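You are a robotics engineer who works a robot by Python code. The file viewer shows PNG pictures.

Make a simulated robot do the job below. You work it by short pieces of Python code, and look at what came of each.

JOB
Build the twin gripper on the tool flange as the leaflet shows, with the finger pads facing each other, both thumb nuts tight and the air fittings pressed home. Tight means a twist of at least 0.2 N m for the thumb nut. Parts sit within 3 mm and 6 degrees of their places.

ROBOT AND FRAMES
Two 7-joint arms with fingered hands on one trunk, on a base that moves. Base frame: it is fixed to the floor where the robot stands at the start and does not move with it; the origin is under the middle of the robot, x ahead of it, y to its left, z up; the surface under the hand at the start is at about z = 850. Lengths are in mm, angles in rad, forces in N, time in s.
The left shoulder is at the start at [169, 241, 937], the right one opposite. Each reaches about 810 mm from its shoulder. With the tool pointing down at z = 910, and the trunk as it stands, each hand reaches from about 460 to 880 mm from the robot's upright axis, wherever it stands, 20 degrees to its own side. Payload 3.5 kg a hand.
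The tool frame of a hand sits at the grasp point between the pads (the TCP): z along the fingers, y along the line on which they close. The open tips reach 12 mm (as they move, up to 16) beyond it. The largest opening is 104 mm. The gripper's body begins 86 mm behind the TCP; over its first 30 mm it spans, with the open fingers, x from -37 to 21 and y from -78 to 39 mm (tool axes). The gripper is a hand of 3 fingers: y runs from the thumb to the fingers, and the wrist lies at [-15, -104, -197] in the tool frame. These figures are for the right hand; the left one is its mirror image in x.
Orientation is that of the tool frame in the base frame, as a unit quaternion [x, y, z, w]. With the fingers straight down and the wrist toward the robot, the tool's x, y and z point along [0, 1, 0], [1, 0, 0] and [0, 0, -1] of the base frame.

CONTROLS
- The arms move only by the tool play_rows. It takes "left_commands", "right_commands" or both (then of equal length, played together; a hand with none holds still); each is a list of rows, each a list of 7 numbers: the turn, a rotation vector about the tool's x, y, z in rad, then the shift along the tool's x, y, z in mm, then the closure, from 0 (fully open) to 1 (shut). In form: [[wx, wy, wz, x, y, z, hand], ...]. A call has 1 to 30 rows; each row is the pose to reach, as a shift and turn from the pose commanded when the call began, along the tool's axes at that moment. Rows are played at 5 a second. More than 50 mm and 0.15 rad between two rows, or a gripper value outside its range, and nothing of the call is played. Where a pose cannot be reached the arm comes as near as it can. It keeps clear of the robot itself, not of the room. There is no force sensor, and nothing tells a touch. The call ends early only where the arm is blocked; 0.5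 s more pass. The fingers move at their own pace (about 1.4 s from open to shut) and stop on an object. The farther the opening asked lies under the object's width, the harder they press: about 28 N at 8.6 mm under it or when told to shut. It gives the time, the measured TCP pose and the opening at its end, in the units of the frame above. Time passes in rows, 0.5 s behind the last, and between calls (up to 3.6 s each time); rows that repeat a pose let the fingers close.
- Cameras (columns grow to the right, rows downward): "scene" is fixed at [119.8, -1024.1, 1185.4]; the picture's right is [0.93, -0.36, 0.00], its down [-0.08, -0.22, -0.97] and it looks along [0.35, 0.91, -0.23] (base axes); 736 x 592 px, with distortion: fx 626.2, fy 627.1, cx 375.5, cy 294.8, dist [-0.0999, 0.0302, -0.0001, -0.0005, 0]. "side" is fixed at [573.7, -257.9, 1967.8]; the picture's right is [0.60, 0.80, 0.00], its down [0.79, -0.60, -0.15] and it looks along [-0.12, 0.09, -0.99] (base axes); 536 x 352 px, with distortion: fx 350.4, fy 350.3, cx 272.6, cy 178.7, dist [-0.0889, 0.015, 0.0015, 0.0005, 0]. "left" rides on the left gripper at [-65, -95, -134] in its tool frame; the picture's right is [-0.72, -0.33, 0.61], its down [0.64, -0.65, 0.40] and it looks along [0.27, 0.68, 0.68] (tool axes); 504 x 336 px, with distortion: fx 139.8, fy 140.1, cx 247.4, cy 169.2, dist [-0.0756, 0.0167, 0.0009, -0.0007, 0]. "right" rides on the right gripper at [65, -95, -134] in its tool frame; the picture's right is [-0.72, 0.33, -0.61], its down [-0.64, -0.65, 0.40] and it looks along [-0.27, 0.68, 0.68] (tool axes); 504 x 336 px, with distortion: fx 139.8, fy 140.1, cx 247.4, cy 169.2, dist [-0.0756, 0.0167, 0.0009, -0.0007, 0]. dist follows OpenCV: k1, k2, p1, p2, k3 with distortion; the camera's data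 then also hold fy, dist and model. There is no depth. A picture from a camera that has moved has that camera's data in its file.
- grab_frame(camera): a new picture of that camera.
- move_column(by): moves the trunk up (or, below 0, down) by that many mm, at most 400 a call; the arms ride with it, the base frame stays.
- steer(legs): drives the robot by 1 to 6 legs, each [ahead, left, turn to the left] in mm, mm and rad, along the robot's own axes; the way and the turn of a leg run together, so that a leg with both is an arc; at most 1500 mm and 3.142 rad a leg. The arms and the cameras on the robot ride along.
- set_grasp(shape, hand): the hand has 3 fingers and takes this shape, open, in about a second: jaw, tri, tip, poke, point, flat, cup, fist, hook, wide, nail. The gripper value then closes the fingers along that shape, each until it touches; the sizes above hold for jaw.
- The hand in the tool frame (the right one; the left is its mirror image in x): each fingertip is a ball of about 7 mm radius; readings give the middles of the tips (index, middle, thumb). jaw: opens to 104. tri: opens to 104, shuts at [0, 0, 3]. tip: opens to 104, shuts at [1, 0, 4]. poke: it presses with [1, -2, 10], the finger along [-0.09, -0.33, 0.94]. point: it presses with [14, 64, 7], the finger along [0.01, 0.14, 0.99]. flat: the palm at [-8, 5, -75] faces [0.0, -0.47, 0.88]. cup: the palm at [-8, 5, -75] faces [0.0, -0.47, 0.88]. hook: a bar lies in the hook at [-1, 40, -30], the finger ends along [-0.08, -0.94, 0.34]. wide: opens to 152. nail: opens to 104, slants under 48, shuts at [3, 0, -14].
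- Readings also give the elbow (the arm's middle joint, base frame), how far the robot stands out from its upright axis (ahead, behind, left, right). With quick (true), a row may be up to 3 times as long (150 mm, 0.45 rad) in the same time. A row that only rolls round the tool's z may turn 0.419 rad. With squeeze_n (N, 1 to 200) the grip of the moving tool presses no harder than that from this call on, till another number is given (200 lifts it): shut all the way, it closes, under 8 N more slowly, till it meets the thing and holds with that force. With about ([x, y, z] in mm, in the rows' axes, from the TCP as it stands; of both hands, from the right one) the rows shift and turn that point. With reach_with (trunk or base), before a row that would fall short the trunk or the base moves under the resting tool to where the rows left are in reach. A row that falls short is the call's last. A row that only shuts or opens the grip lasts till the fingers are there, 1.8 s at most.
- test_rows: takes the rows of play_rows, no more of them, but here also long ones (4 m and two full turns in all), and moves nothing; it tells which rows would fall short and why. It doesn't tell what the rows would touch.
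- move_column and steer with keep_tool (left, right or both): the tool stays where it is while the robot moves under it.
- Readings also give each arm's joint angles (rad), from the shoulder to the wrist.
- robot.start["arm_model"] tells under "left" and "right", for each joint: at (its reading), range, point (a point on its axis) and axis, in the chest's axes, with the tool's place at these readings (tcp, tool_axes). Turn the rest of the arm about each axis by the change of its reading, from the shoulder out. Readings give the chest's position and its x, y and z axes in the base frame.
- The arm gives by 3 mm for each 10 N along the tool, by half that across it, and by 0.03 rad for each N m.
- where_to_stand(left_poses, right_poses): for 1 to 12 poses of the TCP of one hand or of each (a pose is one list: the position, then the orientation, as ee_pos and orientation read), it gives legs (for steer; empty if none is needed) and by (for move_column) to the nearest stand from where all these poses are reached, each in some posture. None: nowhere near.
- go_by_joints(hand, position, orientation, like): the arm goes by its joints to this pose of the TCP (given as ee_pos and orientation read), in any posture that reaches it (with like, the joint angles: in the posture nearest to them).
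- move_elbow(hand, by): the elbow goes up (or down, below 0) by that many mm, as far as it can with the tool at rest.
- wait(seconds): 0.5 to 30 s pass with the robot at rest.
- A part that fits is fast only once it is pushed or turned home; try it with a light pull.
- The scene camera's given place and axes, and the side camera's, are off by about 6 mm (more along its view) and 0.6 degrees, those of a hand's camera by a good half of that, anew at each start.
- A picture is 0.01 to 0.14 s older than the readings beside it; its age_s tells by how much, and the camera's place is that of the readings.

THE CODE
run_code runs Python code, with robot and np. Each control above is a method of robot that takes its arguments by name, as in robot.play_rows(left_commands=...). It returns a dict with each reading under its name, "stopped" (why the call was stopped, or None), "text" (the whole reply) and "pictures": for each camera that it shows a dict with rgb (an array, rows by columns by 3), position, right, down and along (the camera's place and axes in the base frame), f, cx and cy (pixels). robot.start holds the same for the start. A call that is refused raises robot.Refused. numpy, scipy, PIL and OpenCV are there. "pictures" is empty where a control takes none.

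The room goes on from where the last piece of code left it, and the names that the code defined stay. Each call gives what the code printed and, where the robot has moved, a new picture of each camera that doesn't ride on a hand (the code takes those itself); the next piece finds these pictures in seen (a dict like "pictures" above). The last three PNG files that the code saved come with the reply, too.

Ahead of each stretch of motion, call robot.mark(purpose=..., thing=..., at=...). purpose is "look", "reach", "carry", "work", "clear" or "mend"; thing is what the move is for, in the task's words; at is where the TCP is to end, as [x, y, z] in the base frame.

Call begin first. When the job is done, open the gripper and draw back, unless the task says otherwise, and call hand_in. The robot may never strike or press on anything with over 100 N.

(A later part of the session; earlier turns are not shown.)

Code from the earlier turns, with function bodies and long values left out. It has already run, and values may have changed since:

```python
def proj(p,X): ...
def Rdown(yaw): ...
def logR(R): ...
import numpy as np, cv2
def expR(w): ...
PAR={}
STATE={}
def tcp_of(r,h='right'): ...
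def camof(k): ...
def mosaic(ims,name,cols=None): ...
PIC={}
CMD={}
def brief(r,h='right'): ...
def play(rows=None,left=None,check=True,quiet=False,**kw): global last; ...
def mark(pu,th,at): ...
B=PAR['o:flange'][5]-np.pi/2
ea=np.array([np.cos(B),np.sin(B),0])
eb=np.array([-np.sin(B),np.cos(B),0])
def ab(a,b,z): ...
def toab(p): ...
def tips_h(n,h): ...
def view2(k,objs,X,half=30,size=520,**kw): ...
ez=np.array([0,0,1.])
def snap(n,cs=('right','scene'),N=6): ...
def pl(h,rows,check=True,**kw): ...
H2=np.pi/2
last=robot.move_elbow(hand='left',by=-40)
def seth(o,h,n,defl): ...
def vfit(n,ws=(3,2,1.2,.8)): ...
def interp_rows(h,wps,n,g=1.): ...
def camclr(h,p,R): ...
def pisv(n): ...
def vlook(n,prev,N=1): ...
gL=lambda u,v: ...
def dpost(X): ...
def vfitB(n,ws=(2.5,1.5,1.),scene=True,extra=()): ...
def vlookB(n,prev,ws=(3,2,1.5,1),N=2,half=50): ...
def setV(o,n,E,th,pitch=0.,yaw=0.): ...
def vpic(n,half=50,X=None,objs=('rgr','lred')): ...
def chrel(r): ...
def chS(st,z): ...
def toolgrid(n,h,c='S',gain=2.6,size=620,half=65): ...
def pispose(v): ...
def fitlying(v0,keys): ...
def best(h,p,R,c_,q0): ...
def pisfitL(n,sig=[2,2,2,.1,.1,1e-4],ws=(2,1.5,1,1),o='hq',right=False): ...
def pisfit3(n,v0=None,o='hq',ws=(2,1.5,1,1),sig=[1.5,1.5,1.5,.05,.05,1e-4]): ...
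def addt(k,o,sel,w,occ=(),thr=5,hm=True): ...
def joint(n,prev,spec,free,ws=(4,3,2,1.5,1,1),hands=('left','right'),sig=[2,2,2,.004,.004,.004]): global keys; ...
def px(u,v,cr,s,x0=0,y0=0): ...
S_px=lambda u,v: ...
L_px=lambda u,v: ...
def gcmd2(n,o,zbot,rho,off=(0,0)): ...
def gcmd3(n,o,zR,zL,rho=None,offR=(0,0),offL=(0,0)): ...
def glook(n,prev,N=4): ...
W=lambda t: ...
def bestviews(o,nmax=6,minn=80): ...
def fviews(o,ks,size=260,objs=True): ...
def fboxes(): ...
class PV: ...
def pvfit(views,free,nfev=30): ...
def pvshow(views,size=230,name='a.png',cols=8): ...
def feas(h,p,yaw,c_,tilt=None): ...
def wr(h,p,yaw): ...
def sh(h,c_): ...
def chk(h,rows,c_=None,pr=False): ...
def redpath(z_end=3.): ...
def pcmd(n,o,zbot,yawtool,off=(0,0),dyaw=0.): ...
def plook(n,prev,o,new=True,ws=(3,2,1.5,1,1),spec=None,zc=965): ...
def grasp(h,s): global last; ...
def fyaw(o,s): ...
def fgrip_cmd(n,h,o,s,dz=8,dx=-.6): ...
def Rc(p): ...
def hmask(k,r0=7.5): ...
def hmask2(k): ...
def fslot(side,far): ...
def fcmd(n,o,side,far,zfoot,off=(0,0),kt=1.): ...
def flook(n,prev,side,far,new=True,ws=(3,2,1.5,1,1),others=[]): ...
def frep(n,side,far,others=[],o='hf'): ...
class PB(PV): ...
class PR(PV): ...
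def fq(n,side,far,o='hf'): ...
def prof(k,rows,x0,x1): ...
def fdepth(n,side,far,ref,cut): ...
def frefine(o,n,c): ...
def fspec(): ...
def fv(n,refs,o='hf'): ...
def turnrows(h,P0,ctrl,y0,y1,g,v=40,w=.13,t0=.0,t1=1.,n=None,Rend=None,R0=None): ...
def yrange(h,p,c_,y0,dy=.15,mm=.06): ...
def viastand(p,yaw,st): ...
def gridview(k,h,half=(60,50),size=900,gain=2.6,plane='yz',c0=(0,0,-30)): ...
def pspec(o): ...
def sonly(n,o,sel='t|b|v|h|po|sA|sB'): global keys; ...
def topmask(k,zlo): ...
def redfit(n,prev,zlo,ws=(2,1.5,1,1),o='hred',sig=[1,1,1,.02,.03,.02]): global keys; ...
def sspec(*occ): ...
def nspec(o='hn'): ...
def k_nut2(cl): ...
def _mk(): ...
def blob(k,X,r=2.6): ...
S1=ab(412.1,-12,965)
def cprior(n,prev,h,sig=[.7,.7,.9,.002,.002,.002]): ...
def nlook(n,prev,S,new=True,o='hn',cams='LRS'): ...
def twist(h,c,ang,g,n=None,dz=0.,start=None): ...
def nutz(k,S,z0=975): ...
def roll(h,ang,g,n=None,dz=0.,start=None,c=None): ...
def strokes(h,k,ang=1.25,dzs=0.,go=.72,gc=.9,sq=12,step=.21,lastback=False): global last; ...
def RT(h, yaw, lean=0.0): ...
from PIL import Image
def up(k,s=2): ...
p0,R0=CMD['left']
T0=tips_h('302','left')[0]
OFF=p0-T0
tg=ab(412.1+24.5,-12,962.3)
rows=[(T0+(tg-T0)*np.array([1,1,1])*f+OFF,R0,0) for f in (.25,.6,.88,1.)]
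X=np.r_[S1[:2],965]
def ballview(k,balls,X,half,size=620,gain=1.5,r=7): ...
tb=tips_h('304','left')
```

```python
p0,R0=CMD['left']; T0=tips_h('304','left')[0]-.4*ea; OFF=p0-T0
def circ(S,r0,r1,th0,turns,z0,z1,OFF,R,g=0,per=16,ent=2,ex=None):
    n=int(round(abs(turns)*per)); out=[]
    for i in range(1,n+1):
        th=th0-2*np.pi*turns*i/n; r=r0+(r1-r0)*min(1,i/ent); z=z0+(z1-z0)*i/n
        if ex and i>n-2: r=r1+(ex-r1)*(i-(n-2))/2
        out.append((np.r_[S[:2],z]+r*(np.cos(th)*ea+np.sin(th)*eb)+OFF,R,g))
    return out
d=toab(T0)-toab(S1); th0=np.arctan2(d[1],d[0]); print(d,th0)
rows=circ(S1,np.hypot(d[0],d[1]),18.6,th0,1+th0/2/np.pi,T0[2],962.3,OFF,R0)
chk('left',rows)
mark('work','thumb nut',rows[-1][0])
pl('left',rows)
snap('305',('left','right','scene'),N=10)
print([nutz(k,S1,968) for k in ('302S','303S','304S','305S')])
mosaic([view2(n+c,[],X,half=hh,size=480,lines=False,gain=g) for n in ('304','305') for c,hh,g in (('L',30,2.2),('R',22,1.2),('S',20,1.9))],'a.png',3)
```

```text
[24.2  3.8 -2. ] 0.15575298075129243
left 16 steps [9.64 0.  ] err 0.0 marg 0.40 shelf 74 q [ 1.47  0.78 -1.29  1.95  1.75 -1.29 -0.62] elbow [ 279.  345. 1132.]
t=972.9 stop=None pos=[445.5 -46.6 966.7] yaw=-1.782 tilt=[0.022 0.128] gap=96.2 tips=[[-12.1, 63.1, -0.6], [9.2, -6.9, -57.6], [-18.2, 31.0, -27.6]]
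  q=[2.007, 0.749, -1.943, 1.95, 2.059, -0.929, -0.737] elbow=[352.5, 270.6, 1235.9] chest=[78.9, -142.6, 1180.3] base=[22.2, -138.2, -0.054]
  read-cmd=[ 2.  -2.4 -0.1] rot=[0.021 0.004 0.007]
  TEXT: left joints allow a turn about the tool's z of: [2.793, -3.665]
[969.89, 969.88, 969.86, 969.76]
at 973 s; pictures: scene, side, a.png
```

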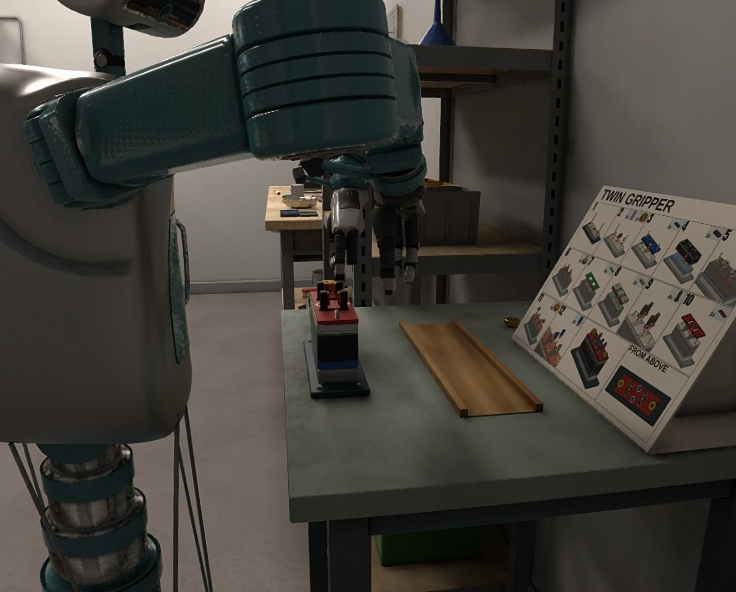

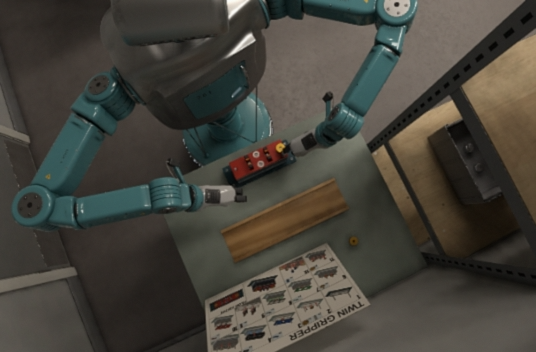

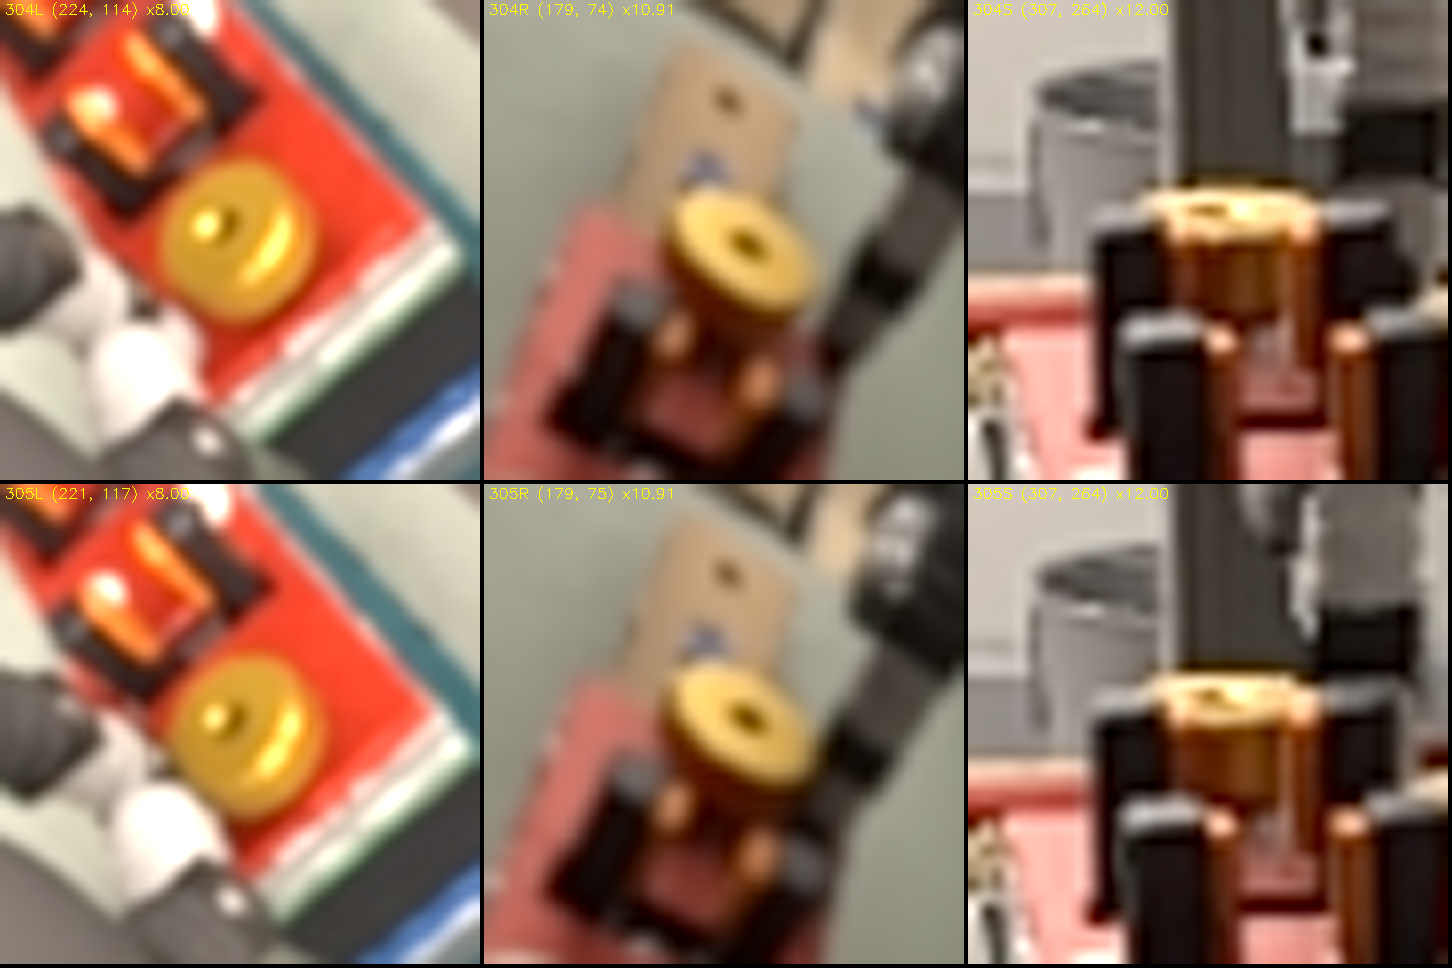

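```python
u=proj(camof('305S'),np.r_[S1[:2],970])[0]; print(u)
x0,y0=int(u[0])-4,int(u[1])-4
for k in ('298S','299S','300S','301S','302S','304S','305S'):
    if k in PIC:
        a=PIC[k]['f32'][y0:y0+14,x0:x0+8]; print(k,(a[...,1]-.6*a[...,2]).mean(1).round(1))
np.set_printoptions(linewidth=200)
for k in ('304S','305S'):
    print(PIC[k]['f32'][y0:y0+9,x0-6:x0+14,0].round().astype(int))
```

```text
[327.389 281.143]
298S [55.4 58.7 61.3 69.2 23.8 10.1 12.9  9.2  7.   6.4  6.3  4.4  7.6 18.9]
299S [17.2 19.8 50.6 65.4 55.9 56.4 27.5 10.7  9.3  9.4  9.6  8.8  6.9 11.8]
300S [14.8 18.1 45.7 65.4 43.7 58.  30.5 10.2  8.   7.7  7.7  7.2  6.8 11.9]
301S [14.9 16.5 29.4 66.6 53.5 57.8 41.2 13.5  8.1  8.6  8.5  8.4  8.2 13.2]
302S [14.9 16.5 30.8 72.  68.  64.5 47.8 17.8 10.6 10.4 10.5 10.2  9.8 15. ]
304S [15.2 16.7 30.9 71.6 67.5 64.5 48.5 18.3 10.6 10.6 10.7 10.   9.5 14.4]
305S [14.2 15.3 22.6 68.6 69.  61.  51.9 24.  12.5 12.7 12.2 11.6 10.6 14.1]
[[ 68  65  63  60  56  59  80  46  22  26  27  25  27  27  28  26  26  34  33  34]
 [ 68  66  63  60  56  55  81  48  20  26  26  25  27  27  26  25  25  34  33  33]
 [ 69  66  64  60  55  51  82  54  35  62  65  63  64  62  43  35  32  36  31  31]
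 [ 68  65  62  61  90 122 144 149 149 156 152 150 152 147 144 145 130 106  61  40]
 [ 76  85  86  87 106 114 137 152 118  90  86 119 193 180 148 148 150 153 137 101]
 [ 79  83  78  76  73  61  88 154 145 145 130 127 135 146 145 141 140 160 133  73]
 [ 54  35  25  23  16  19  62 125 114 115 128 112 100 100  96  88  87 133 110  46]
 [ 33   6   5   7   8  11  33  65  59  49  56  43  41  42  42  48  60  71  57  27]
 [ 33   6   7   9  10  12  20  40  46  34  34  34  42  44  38  48  62  52  44  20]]
[[ 67  64  62  57  53  57  80  45  21  24  26  24  26  25  26  26  25  21  16   4]
 [ 68  64  61  58  54  54  82  47  21  24  25  23  24  25  24  24  25  23  15   4]
 [ 67  64  61  57  51  50  82  54  33  34  35  34  34  34  33  31  32  22  14   2]
 [ 68  64  60  57  64 102 130 144 148 149 144 147 150 144 137 122 120  58  28  21]
 [ 77  87  89  91 108 116 138 155 133 101  86 143 191 167 142 137 136 140 124  81]
 [ 80  85  80  79  76  63  88 155 144 116 106 110 128 147 140 135 135 156 136  79]
 [ 54  34  24  23  16  18  61 126 117 121 126 121 116 112  97  87  95 133 109  47]
 [ 33   5   4   6   7  11  33  67  60  54  60  56  54  55  44  40  62  69  58  28]
 [ 33   6   7   8   8  11  20  39  42  38  36  40  48  50  42  39  64  49  44  21]]
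at 973 s; pictures: none, as the robot has not moved
```

```python
rows=circ(S1,18.6,15.6,0,1,962.3,962.3,OFF,R0)
mark('work','thumb nut',rows[-1][0])
pl('left',rows)
snap('306',('left','right','scene'),N=10)
print([nutz(k,S1,968) for k in ('304S','305S','306S')])
print(PIC['306S']['f32'][y0:y0+9,x0-6:x0+14,0].round().astype(int))
mosaic([view2(n+c,[],X,half=hh,size=480,lines=False,gain=g) for n in ('305','306') for c,hh,g in (('L',30,2.2),('R',22,1.2),('S',20,1.9))],'a.png',3)
```

```text
t=976.6 stop=None pos=[443.8 -43.4 967.5] yaw=-1.780 tilt=[0.021 0.128] gap=0.0 tips=[[-11.2, 64.3, 0.5], [9.2, -6.9, -57.6], [-18.2, 31.0, -27.6]]
  q=[2.026, 0.752, -1.962, 1.96, 2.066, -0.916, -0.737] elbow=[350.2, 271.9, 1241.2] chest=[79.1, -142.4, 1180.0] base=[22.2, -138.2, -0.054]
  read-cmd=[3.2 0.2 0.7] rot=[0.021 0.004 0.009]
  TEXT: left joints allow a turn about the tool's z of: [2.793, -3.665]
[969.86, 969.76, 969.47]
[[ 69  65  62  59  54  58  80  44  20  24  25  24  25  25  26  25  25  23  17   5]
 [ 68  65  62  59  54  54  80  46  20  24  24  24  24  25  26  25  25  24  18   3]
 [ 69  66  62  59  54  47  80  50  28  31  33  32  32  32  30  27  25  23  17   3]
 [ 68  64  61  58  52  53 104 118 130 134 135 134 132 128 113  91  62  36  33  25]
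 [ 77  89  90  92  97 118 139 156 150 133 114 125 161 160 141 139 138 135 112  80]
 [ 80  86  81  81  77  64  89 156 122  95  69  96 180 170 144 142 138 152 130  78]
 [ 54  35  25  24  17  19  63 128 119 137 140 134 132 126 114 107 103 129 106  47]
 [ 33   5   5   7   8  12  33  67  61  64  66  61  61  61  47  43  61  71  57  27]
 [ 33   6   8   9   9  12  20  39  40  29  26  27  35  38  32  38  63  53  44  21]]
at 977 s; pictures: scene, side, a.png
```

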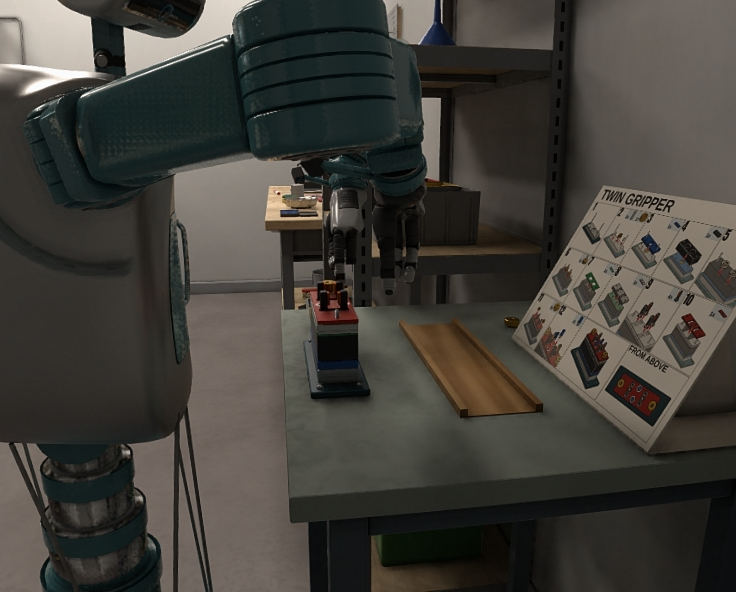

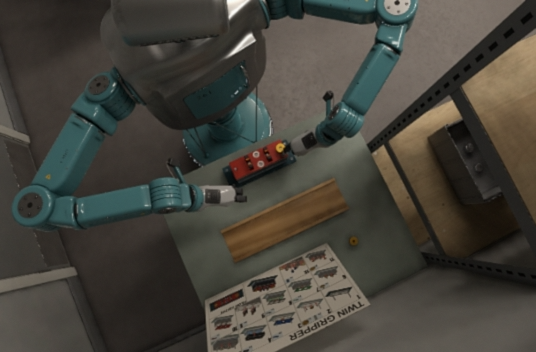

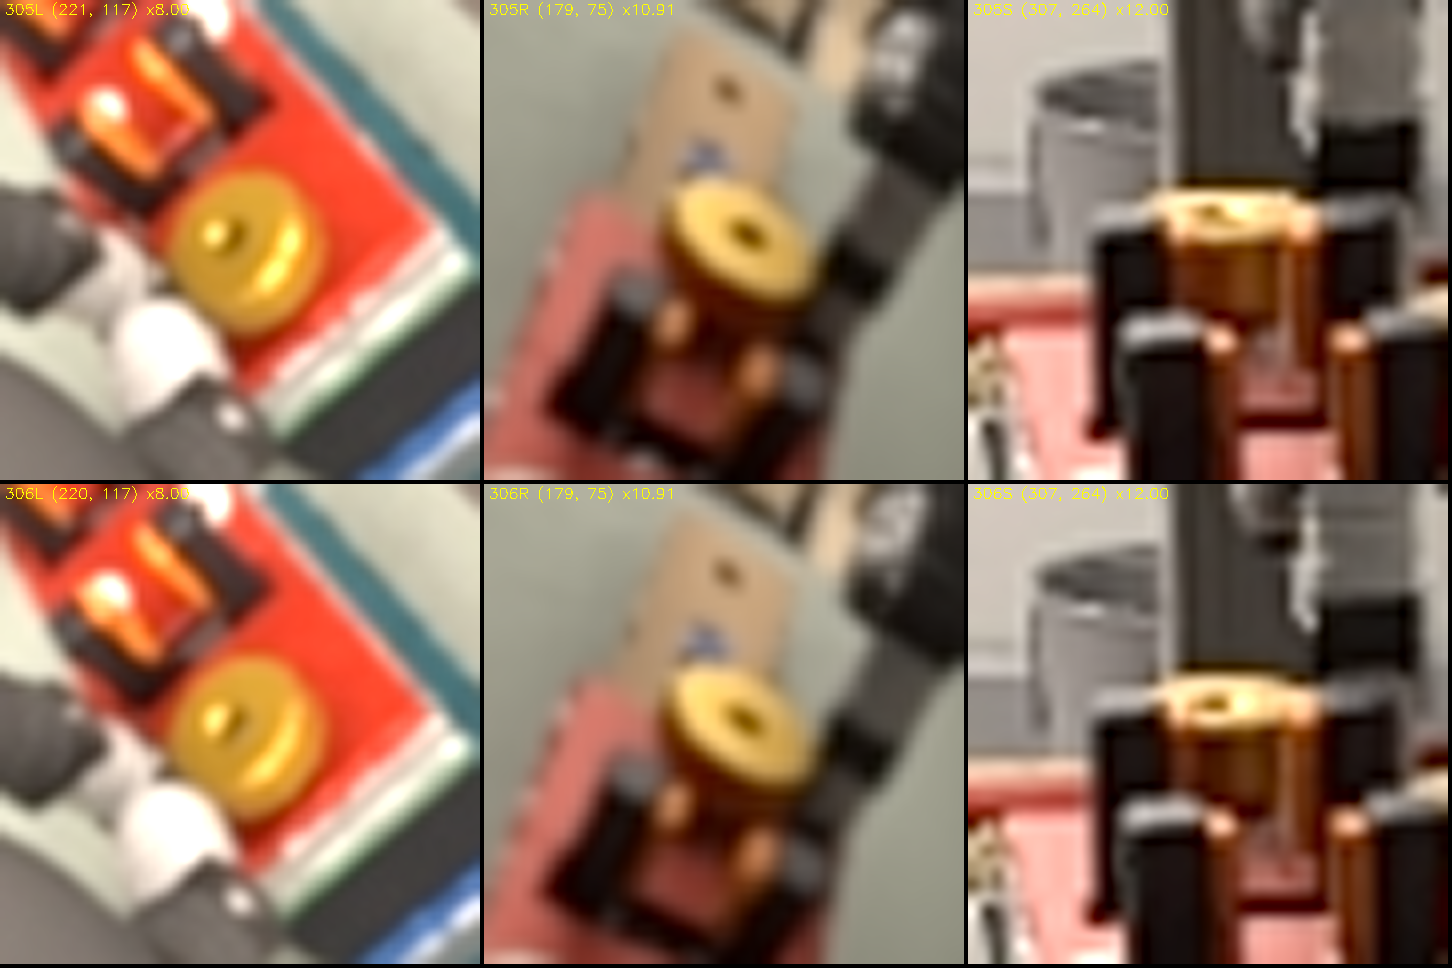

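```python
def nshift(k,ref,S,z=969.):
    """vertical shift (mm, down +) of the nut's bright top face between two scene pictures: centroid over the middle columns"""
    u=proj(camof(ref),np.r_[S[:2],z])[0]; x0,y0=int(round(u[0]))-5,int(round(u[1]))-6
    def cen(k):
        a=PIC[k]['f32'][y0:y0+16,x0:x0+10,0]; out=[]
        for j in range(10):
            c=a[:,j]; up=c[:2].mean(); top=c.max(); i=np.argmax(c>.5*(up+140)); 
            # upper edge position by area
            seg=np.clip((c[max(i-2,0):i+2]-up)/(148-up),0,1); seg[-1]=1; out.append(i+2-seg.sum())
        return np.array(out)
    sc=abs(proj(camof(ref),np.r_[S[:2],z+1])[0][1]-u[1])
    return ((cen(k)-cen(ref))/sc)
for k in ('299S','300S','301S','305S','306S'): d=nshift(k,'304S',S1); print(k,d.round(2),d[2:].mean().round(2))
th=0; r_=15.6
for i in range(4):
    rows=circ(S1,r_,14.5,th,.25,962.3,962.3,OFF,R0); r_=14.5; th-=np.pi/2
    mark('work','thumb nut',rows[-1][0]); play(None,left=rows,quiet=True,check=False)
    n='307%d'%i; snap(n,('scene','right'),N=10)
    print(round(np.degrees(th)),np.round(np.array(last['left_fingertips'][0])-[-13.8,62.5,-.8],1),(toab(tcp_of(last,'left')[0])-toab(CMD['left'][0])).round(1),last['left_finger_gap'],nshift(n+'S','304S',S1)[2:].mean().round(2),nutz(n+'S',S1,968))
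mosaic([view2('307%d'%i+c,[],X,half=hh,size=400,lines=False,gain=g) for c,hh,g in (('R',22,1.2),('S',20,1.9)) for i in range(4)],'a.png',4)
```

```text
299S [ 0.03 -0.   -0.8  -1.01 -0.71 -0.68 -0.76 -0.39 -0.46 -0.79] -0.7
300S [ 0.15 -0.24 -0.32 -0.45 -0.51 -0.67 -0.58 -0.65 -0.54 -0.41] -0.52
301S [0.22 0.17 0.13 0.15 0.16 0.09 0.06 0.06 0.02 0.03] 0.09
305S [0.33 0.3  0.05 0.01 0.35 0.43 0.38 0.38 0.39 0.22] 0.28
306S [1.68 1.22 0.51 0.29 0.56 0.58 0.56 0.62 0.63 0.56] 0.54
-90 [-2.7  4.4 -1.6] [ 0.9 -0.4  0.1] 0.0 4.01 955.0
-180 [-0.9 -1.4  1.6] [ 0.5 -1.3 -0.8] 0.0 1.99 968.85
-270 [ 3.3 -4.7  2.8] [0.  0.1 0.1] 95.8 1.39 968.23
-360 [ 1.1  3.9 -0.7] [ 3.7 -0.6  0. ] 0.0 1.85 968.5
at 982 s; pictures: scene, side, a.png
```

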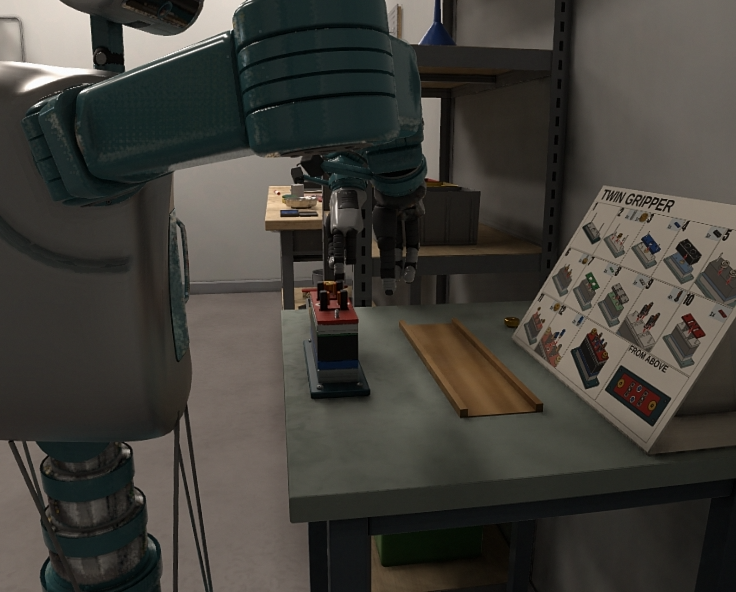

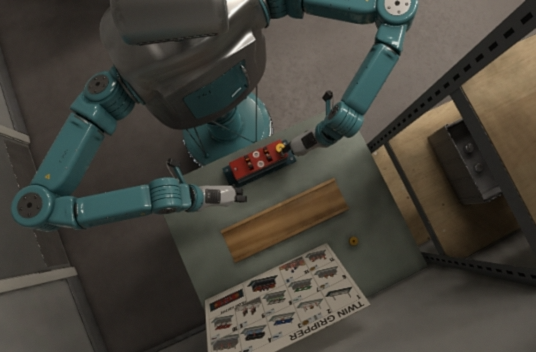

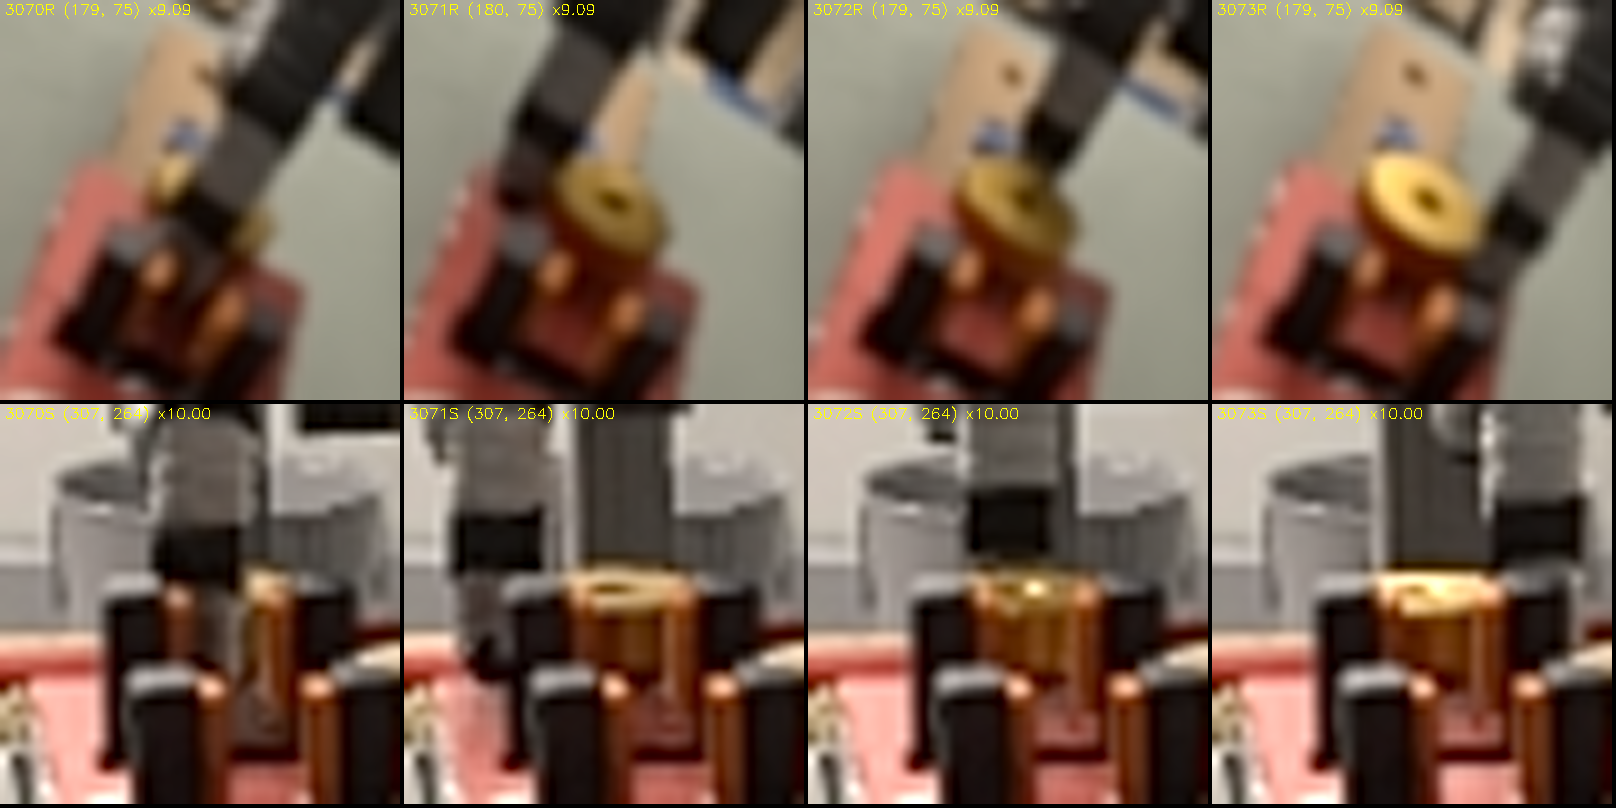

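```python
rows=circ(S1,14.5,13.6,0,2,962.8,962.4,OFF,R0,per=15)
mark('work','thumb nut',rows[-1][0]); play(None,left=rows,quiet=True)
n='308'; snap(n,('scene','right','left'),N=10)
print(np.round(np.array(last['left_fingertips'][0])-[-13.8,62.5,-.8],1),(toab(tcp_of(last,'left')[0])-toab(CMD['left'][0])).round(1),nshift(n+'S','304S',S1)[2:].round(2),nutz(n+'S',S1,968))
mosaic([view2(n+c,[],X,half=hh,size=480,lines=False,gain=g) for n in ('306','308') for c,hh,g in (('L',30,2.2),('R',22,1.2),('S',20,1.9))],'a.png',3)
```

```text
[ 3.2 -3.   2.4] [ 2.4  1.2 -0.4] [3.13 2.82 3.03 3.11 3.02 3.07 3.26 3.41] 967.24
at 989 s; pictures: scene, side, a.png
```

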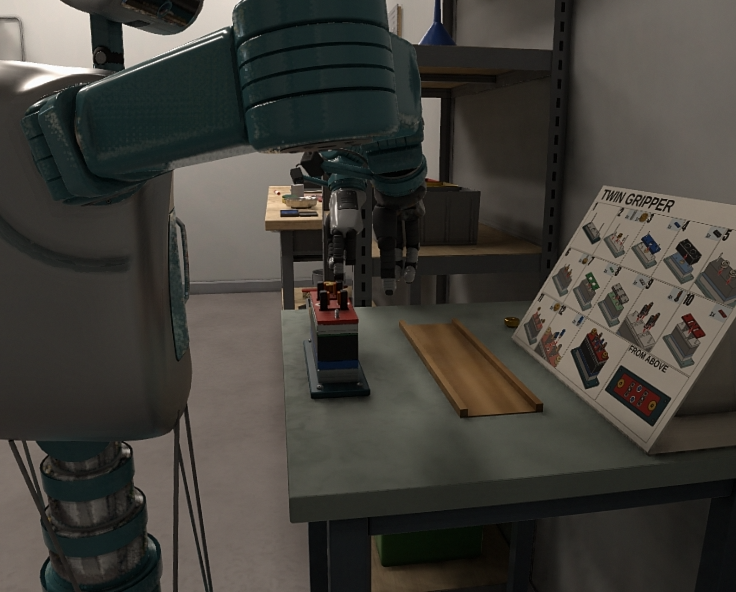

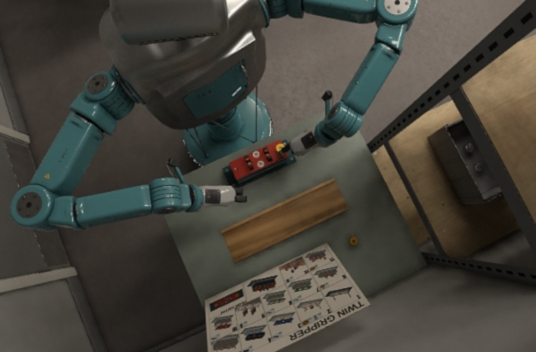

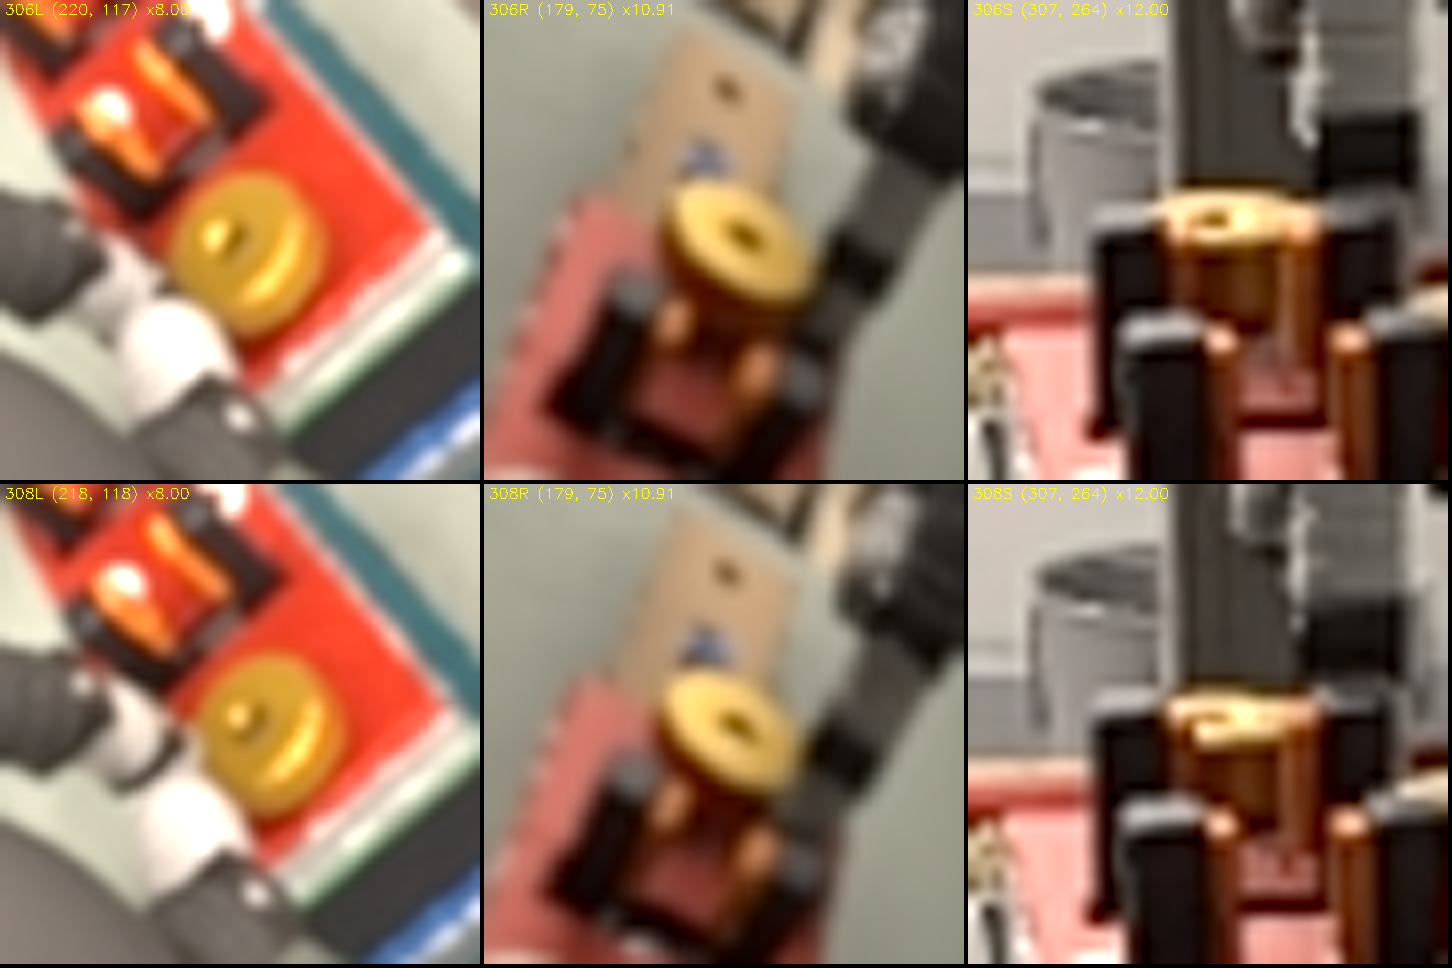

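```python
rows=circ(S1,13.6,13.4,0,2,962.4,962.0,OFF,R0,per=15)
mark('work','thumb nut',rows[-1][0]); play(None,left=rows,quiet=True)
n='309'; snap(n,('scene','right','left'),N=10)
print(np.round(np.array(last['left_fingertips'][0])-[-13.8,62.5,-.8],1),(toab(tcp_of(last,'left')[0])-toab(CMD['left'][0])).round(1),nshift(n+'S','304S',S1)[2:].round(2),nutz(n+'S',S1,968))
mosaic([view2(n+c,[],X,half=hh,size=480,lines=False,gain=g) for n in ('308','309') for c,hh,g in (('L',30,2.2),('R',22,1.2),('S',20,1.9))],'a.png',3)
```

```text
[ 7.5  6.8 -2.4] [ 1.3 -1.6 -0.4] [3.35 3.25 3.48 3.63 3.57 3.57 3.9  3.83] 966.92
at 996 s; pictures: scene, side, a.png
```

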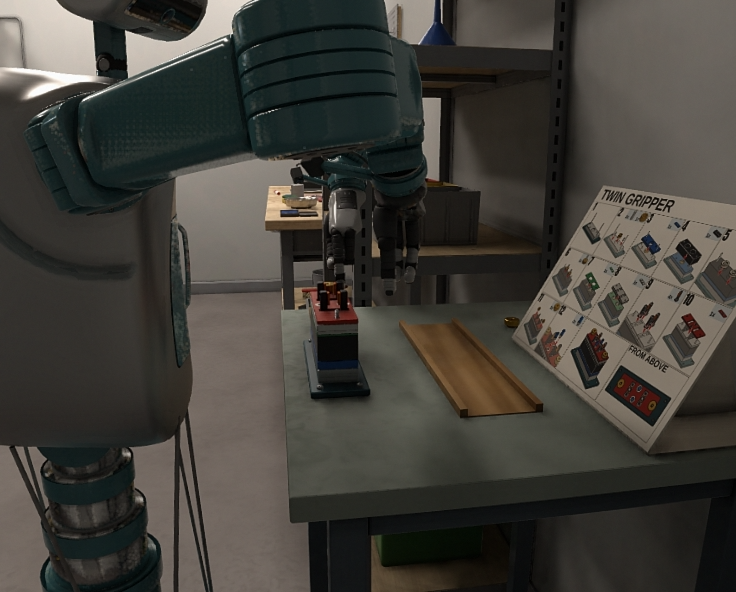

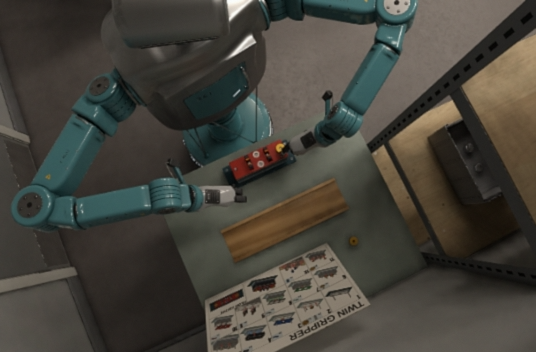

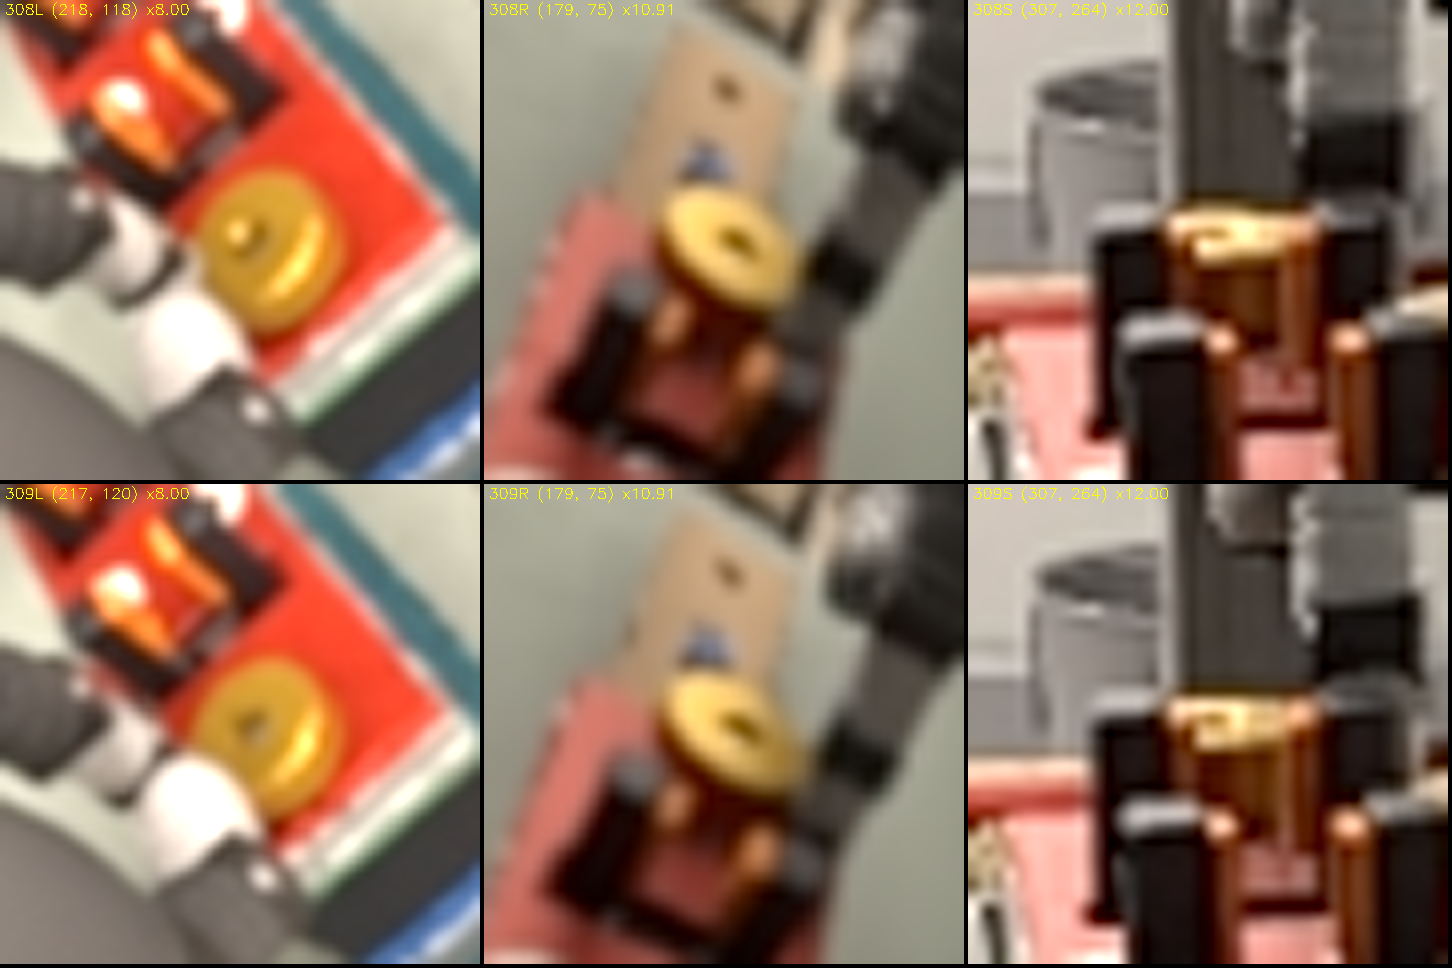

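```python
rows=circ(S1,13.4,13.8,0,1,962.0,962.0,OFF,R0,per=28)
mark('work','thumb nut',rows[-1][0]); play(None,left=rows,quiet=True)
n='310'; snap(n,('scene','right','left'),N=10)
print(np.round(np.array(last['left_fingertips'][0])-[-13.8,62.5,-.8],1),(toab(tcp_of(last,'left')[0])-toab(CMD['left'][0])).round(1),nshift(n+'S','304S',S1)[2:].round(2),nutz(n+'S',S1,968))
mosaic([view2(n+c,[],X,half=hh,size=480,lines=False,gain=g) for n in ('309','310') for c,hh,g in (('L',30,2.2),('R',22,1.2),('S',20,1.9))],'a.png',3)
```

```text
[ -5.4 -11.3   3.8] [-10.8   4.4  -0.1] [ 4.68  5.43 -4.38 19.82 19.72 -4.35 -4.39 -4.68] 966.39
at 1002 s; pictures: scene, side, a.png
```

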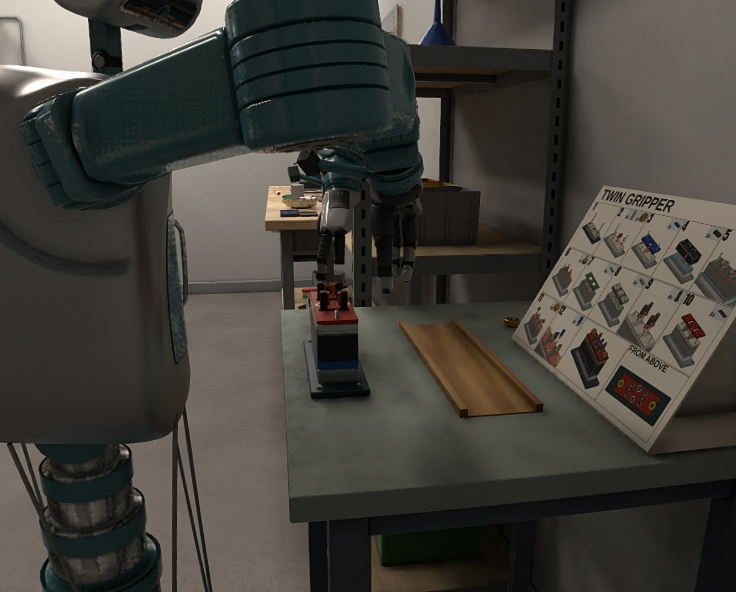

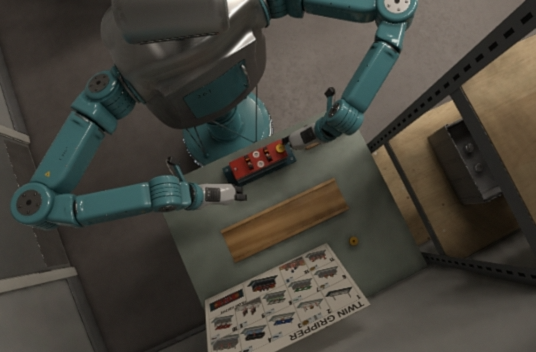

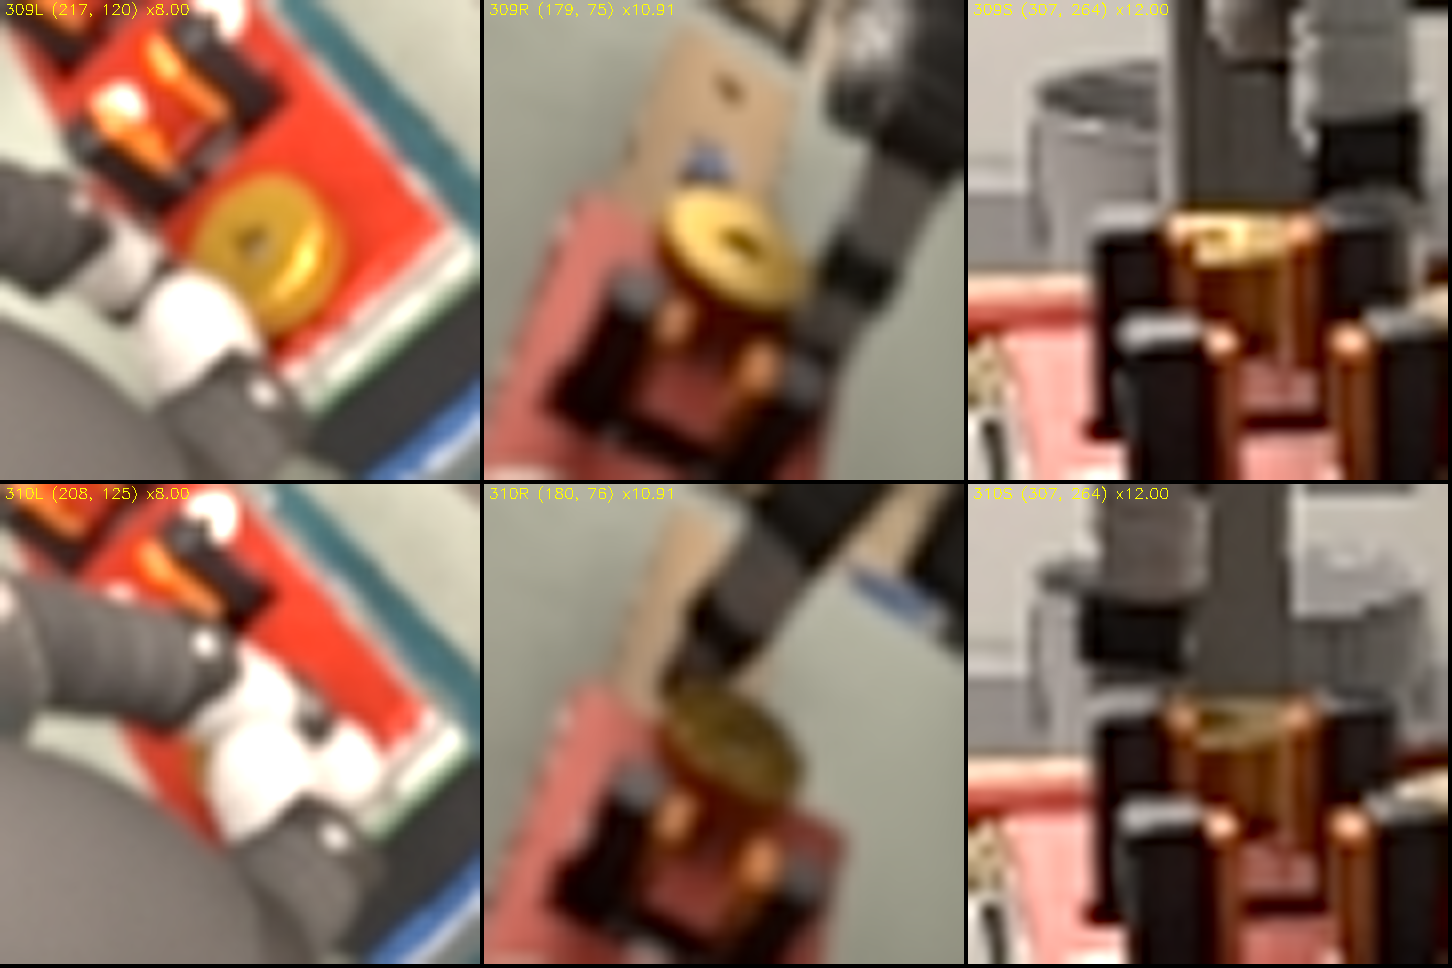

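```python
brief(last,'left')
p,R=tcp_of(last,'left'); d=PAR['n:304:left']; p=p+d[:3]; R=expR(d[3:])@R
tb=p+R@np.array(last['left_fingertips'][0]); print('ball',(toab(tb)-toab(S1)).round(1))
print(last['text'])
```

```text
t=1002.0 stop=None pos=[429.2 -36.6 966.4] yaw=-1.854 tilt=[0.002 0.131] gap=96.0 tips=[[-19.2, 51.2, 3.0], [9.2, -6.9, -57.6], [-18.2, 31.0, -27.6]]
  q=[2.018, 0.763, -1.951, 1.969, 2.11, -0.963, -0.812] elbow=[345.3, 271.3, 1234.1] chest=[75.8, -139.5, 1180.5] base=[22.1, -138.1, -0.054]
  read-cmd=[-9.7  6.6 -0.1] rot=[ 0.025  0.032 -0.062]
  TEXT: left joints allow a turn about the tool's z of: [2.793, -3.665]
ball [-8.1 18.4 -4.6]
time: 1002.0
left_ee_pos: [429.2, -36.6, 966.4]
left_orientation: [0.988, -0.14, -0.008, -0.065]
left_finger_gap: 96.0
left_shape: point
left_fingertips: [[-19.2, 51.2, 3.0], [9.2, -6.9, -57.6], [-18.2, 31.0, -27.6]]
left_joint angles: [2.018, 0.763, -1.951, 1.969, 2.11, -0.963, -0.812]
left_elbow: [345.3, 271.3, 1234.1]
right_ee_pos: [425.1, -309.7, 1014.5]
right_orientation: [0.319, 0.948, 0.005, 0.002]
right_finger_gap: 51.6
right_shape: tri
right_fingertips: [[8.2, 32.3, 4.1], [-9.0, 33.2, 4.2], [0.3, -33.7, 2.5]]
right_joint angles: [2.044, 1.086, -1.812, 2.29, 1.552, -0.871, 0.274]
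right_elbow: [233.1, -646.7, 1222.7]
left joints allow a turn about the tool's z of: [2.793, -3.665]
trunk travel left (down, up): [-271.0, 483.0]
robot x, y, heading: [22.1, -138.1, -0.054]
stands out: [491.0, 240.0, 502.0, 556.0]
chest position: [75.8, -139.5, 1180.5]
chest axes: [[0.9879, -0.0515, -0.1462], [0.0517, 0.9987, -0.0021], [0.1461, -0.0055, 0.9893]]
at 1002 s; pictures: none, as the robot has not moved
```

```python
pa=np.r_[S1[:2],962.]+(-9.3*ea+21.3*eb)+OFF
p0,R0=CMD['left']
rows=[(p0+(pa-p0)*f,R0,0) for f in (.35,.75,1.)]
top=np.r_[S1[:2],1008.]+(-4*ea+52*eb)
rows+=[(pa+12*ez,R0,0),(pa+28*ez,R0,0)]
Rt=Rdown(B-H2+.2)
rows+=[((pa+28*ez)*.4+top*.6+4*ez,expR(logR(Rt@R0.T)*.5)@R0,0),(top,Rt,0)]
chk('left',rows); mark('clear','thumb nut',top); pl('left',rows)
grasp('left','tri')
snap('311',('scene','right','left'),N=10)
print(nshift('311S','304S',S1)[2:].round(2),nutz('311S',S1,968))
for h in ('left','right'): cprior('311','304',h)
joint('311',None,nspec('nl'),[],ws=(2,1.5,1))
mosaic([view2(n+c,[],X,half=hh,size=480,lines=False,gain=g) for n in ('309','311') for c,hh,g in (('L',30,2.2),('R',22,1.2),('S',20,1.9))],'a.png',3)
```

```text
left 7 steps [23.29  0.12] err 0.0 marg 0.33 shelf 79 q [ 1.53  0.92 -1.25  2.18  1.76 -1.16 -0.31] elbow [ 249.  373. 1148.]
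t=1003.9 stop=None pos=[ 409.7  -50.  1008.3] yaw=-1.583 tilt=[-0.006  0.024] gap=0.0 tips=[[-14.1, 63.0, 0.8], [9.2, -6.9, -57.6], [-18.2, 31.0, -27.6]]
  q=[2.194, 0.883, -1.99, 2.182, 2.053, -0.789, -0.445] elbow=[314.3, 301.4, 1257.4] chest=[79.9, -143.2, 1174.2] base=[22.2, -138.2, -0.054]
  read-cmd=[ 2.4 -2.3  0.3] rot=[0.024 0.006 0.002]
  TEXT: left joints allow a turn about the tool's z of: [3.142, -1.047]
1004.8 [[-9.0, 58.9, 3.0], [8.6, 49.2, 5.4], [-1.4, -54.5, 3.1]]
[3.93 3.81 4.04 4.15 3.89 3.78 3.74 3.51] 966.88
Traceback (most recent call last):
  File "code520", line 5, in addt
    for oo in occ: mask(k,boxhull(k,oo))
                          ~~~~~~~^^^^^^
  File "code250", line 5, in boxhull
    C,p,R,cl,cam=curves(k,o); P=np.concatenate([csample(cv,np.linspace(0,1,12),cl)[0] for cv in C.values()])@R.T+p
                 ~~~~~~^^^^^
  File "code12", line 87, in curves
    return KIND[kd][0](cl),p,R,cl,cam
           ~~~~~~~~~~~^^^^
  File "code20", line 23, in k_nut
    ro,H,ri=PAR['d:nut']; d=cylc([0,0],ro,-H,0,'o'); d['in']=circ([0,0,0],ri); return d
                                                             ~~~~^^^^^^^^^^^^
TypeError: circ() missing 7 required positional arguments: 'r1', 'th0', 'turns', 'z0', 'z1', 'OFF', and 'R'
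at 1005 s; pictures: scene, side
```

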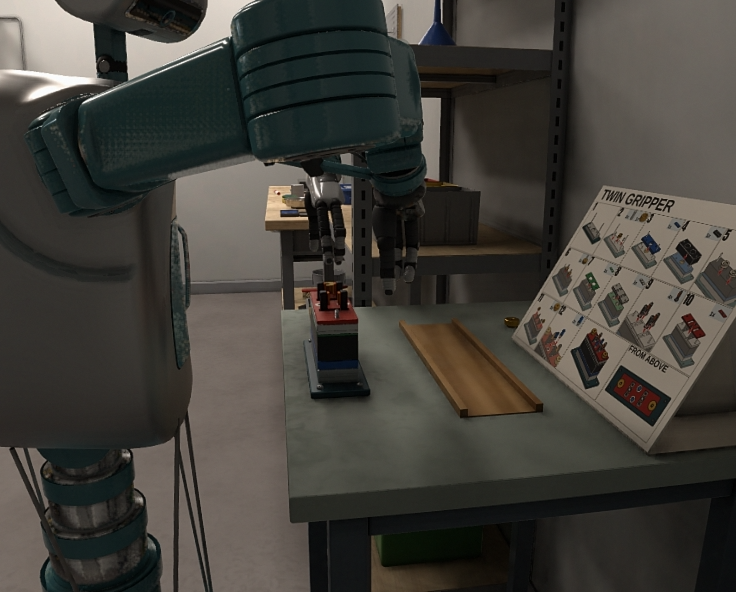

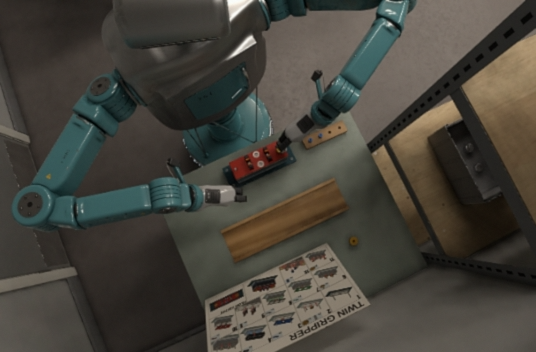

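```python
orbit=circ
import linecache
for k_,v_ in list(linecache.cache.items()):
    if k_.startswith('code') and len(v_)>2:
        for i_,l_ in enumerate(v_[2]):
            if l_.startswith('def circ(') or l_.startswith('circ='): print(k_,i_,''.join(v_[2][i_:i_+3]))
# other names I may have clobbered
import types
names=set()
for n_,f_ in list(globals().items()):
    if isinstance(f_,types.FunctionType):
        st=[f_.__code__]
        while st:
            c_=st.pop(); names|=set(c_.co_names); st+=[x for x in c_.co_consts if isinstance(x,types.CodeType)]
print([x for x in ('p0','R0','T0','OFF','tg','rows','X','tb','d','th0','u','x0','y0','a','th','r_','n','p','R','pa','top','Rt','up','ballview','nshift','orbit','f','c','k','i','h','t') if x in names])
```

```text
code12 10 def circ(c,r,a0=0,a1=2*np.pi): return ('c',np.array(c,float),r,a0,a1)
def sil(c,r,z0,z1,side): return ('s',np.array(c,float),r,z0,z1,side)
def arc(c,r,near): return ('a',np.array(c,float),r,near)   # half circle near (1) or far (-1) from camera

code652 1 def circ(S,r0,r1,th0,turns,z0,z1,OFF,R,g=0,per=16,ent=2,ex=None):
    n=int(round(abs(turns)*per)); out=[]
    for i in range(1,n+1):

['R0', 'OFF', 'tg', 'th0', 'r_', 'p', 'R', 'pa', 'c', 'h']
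at 1005 s; pictures: none, as the robot has not moved
```

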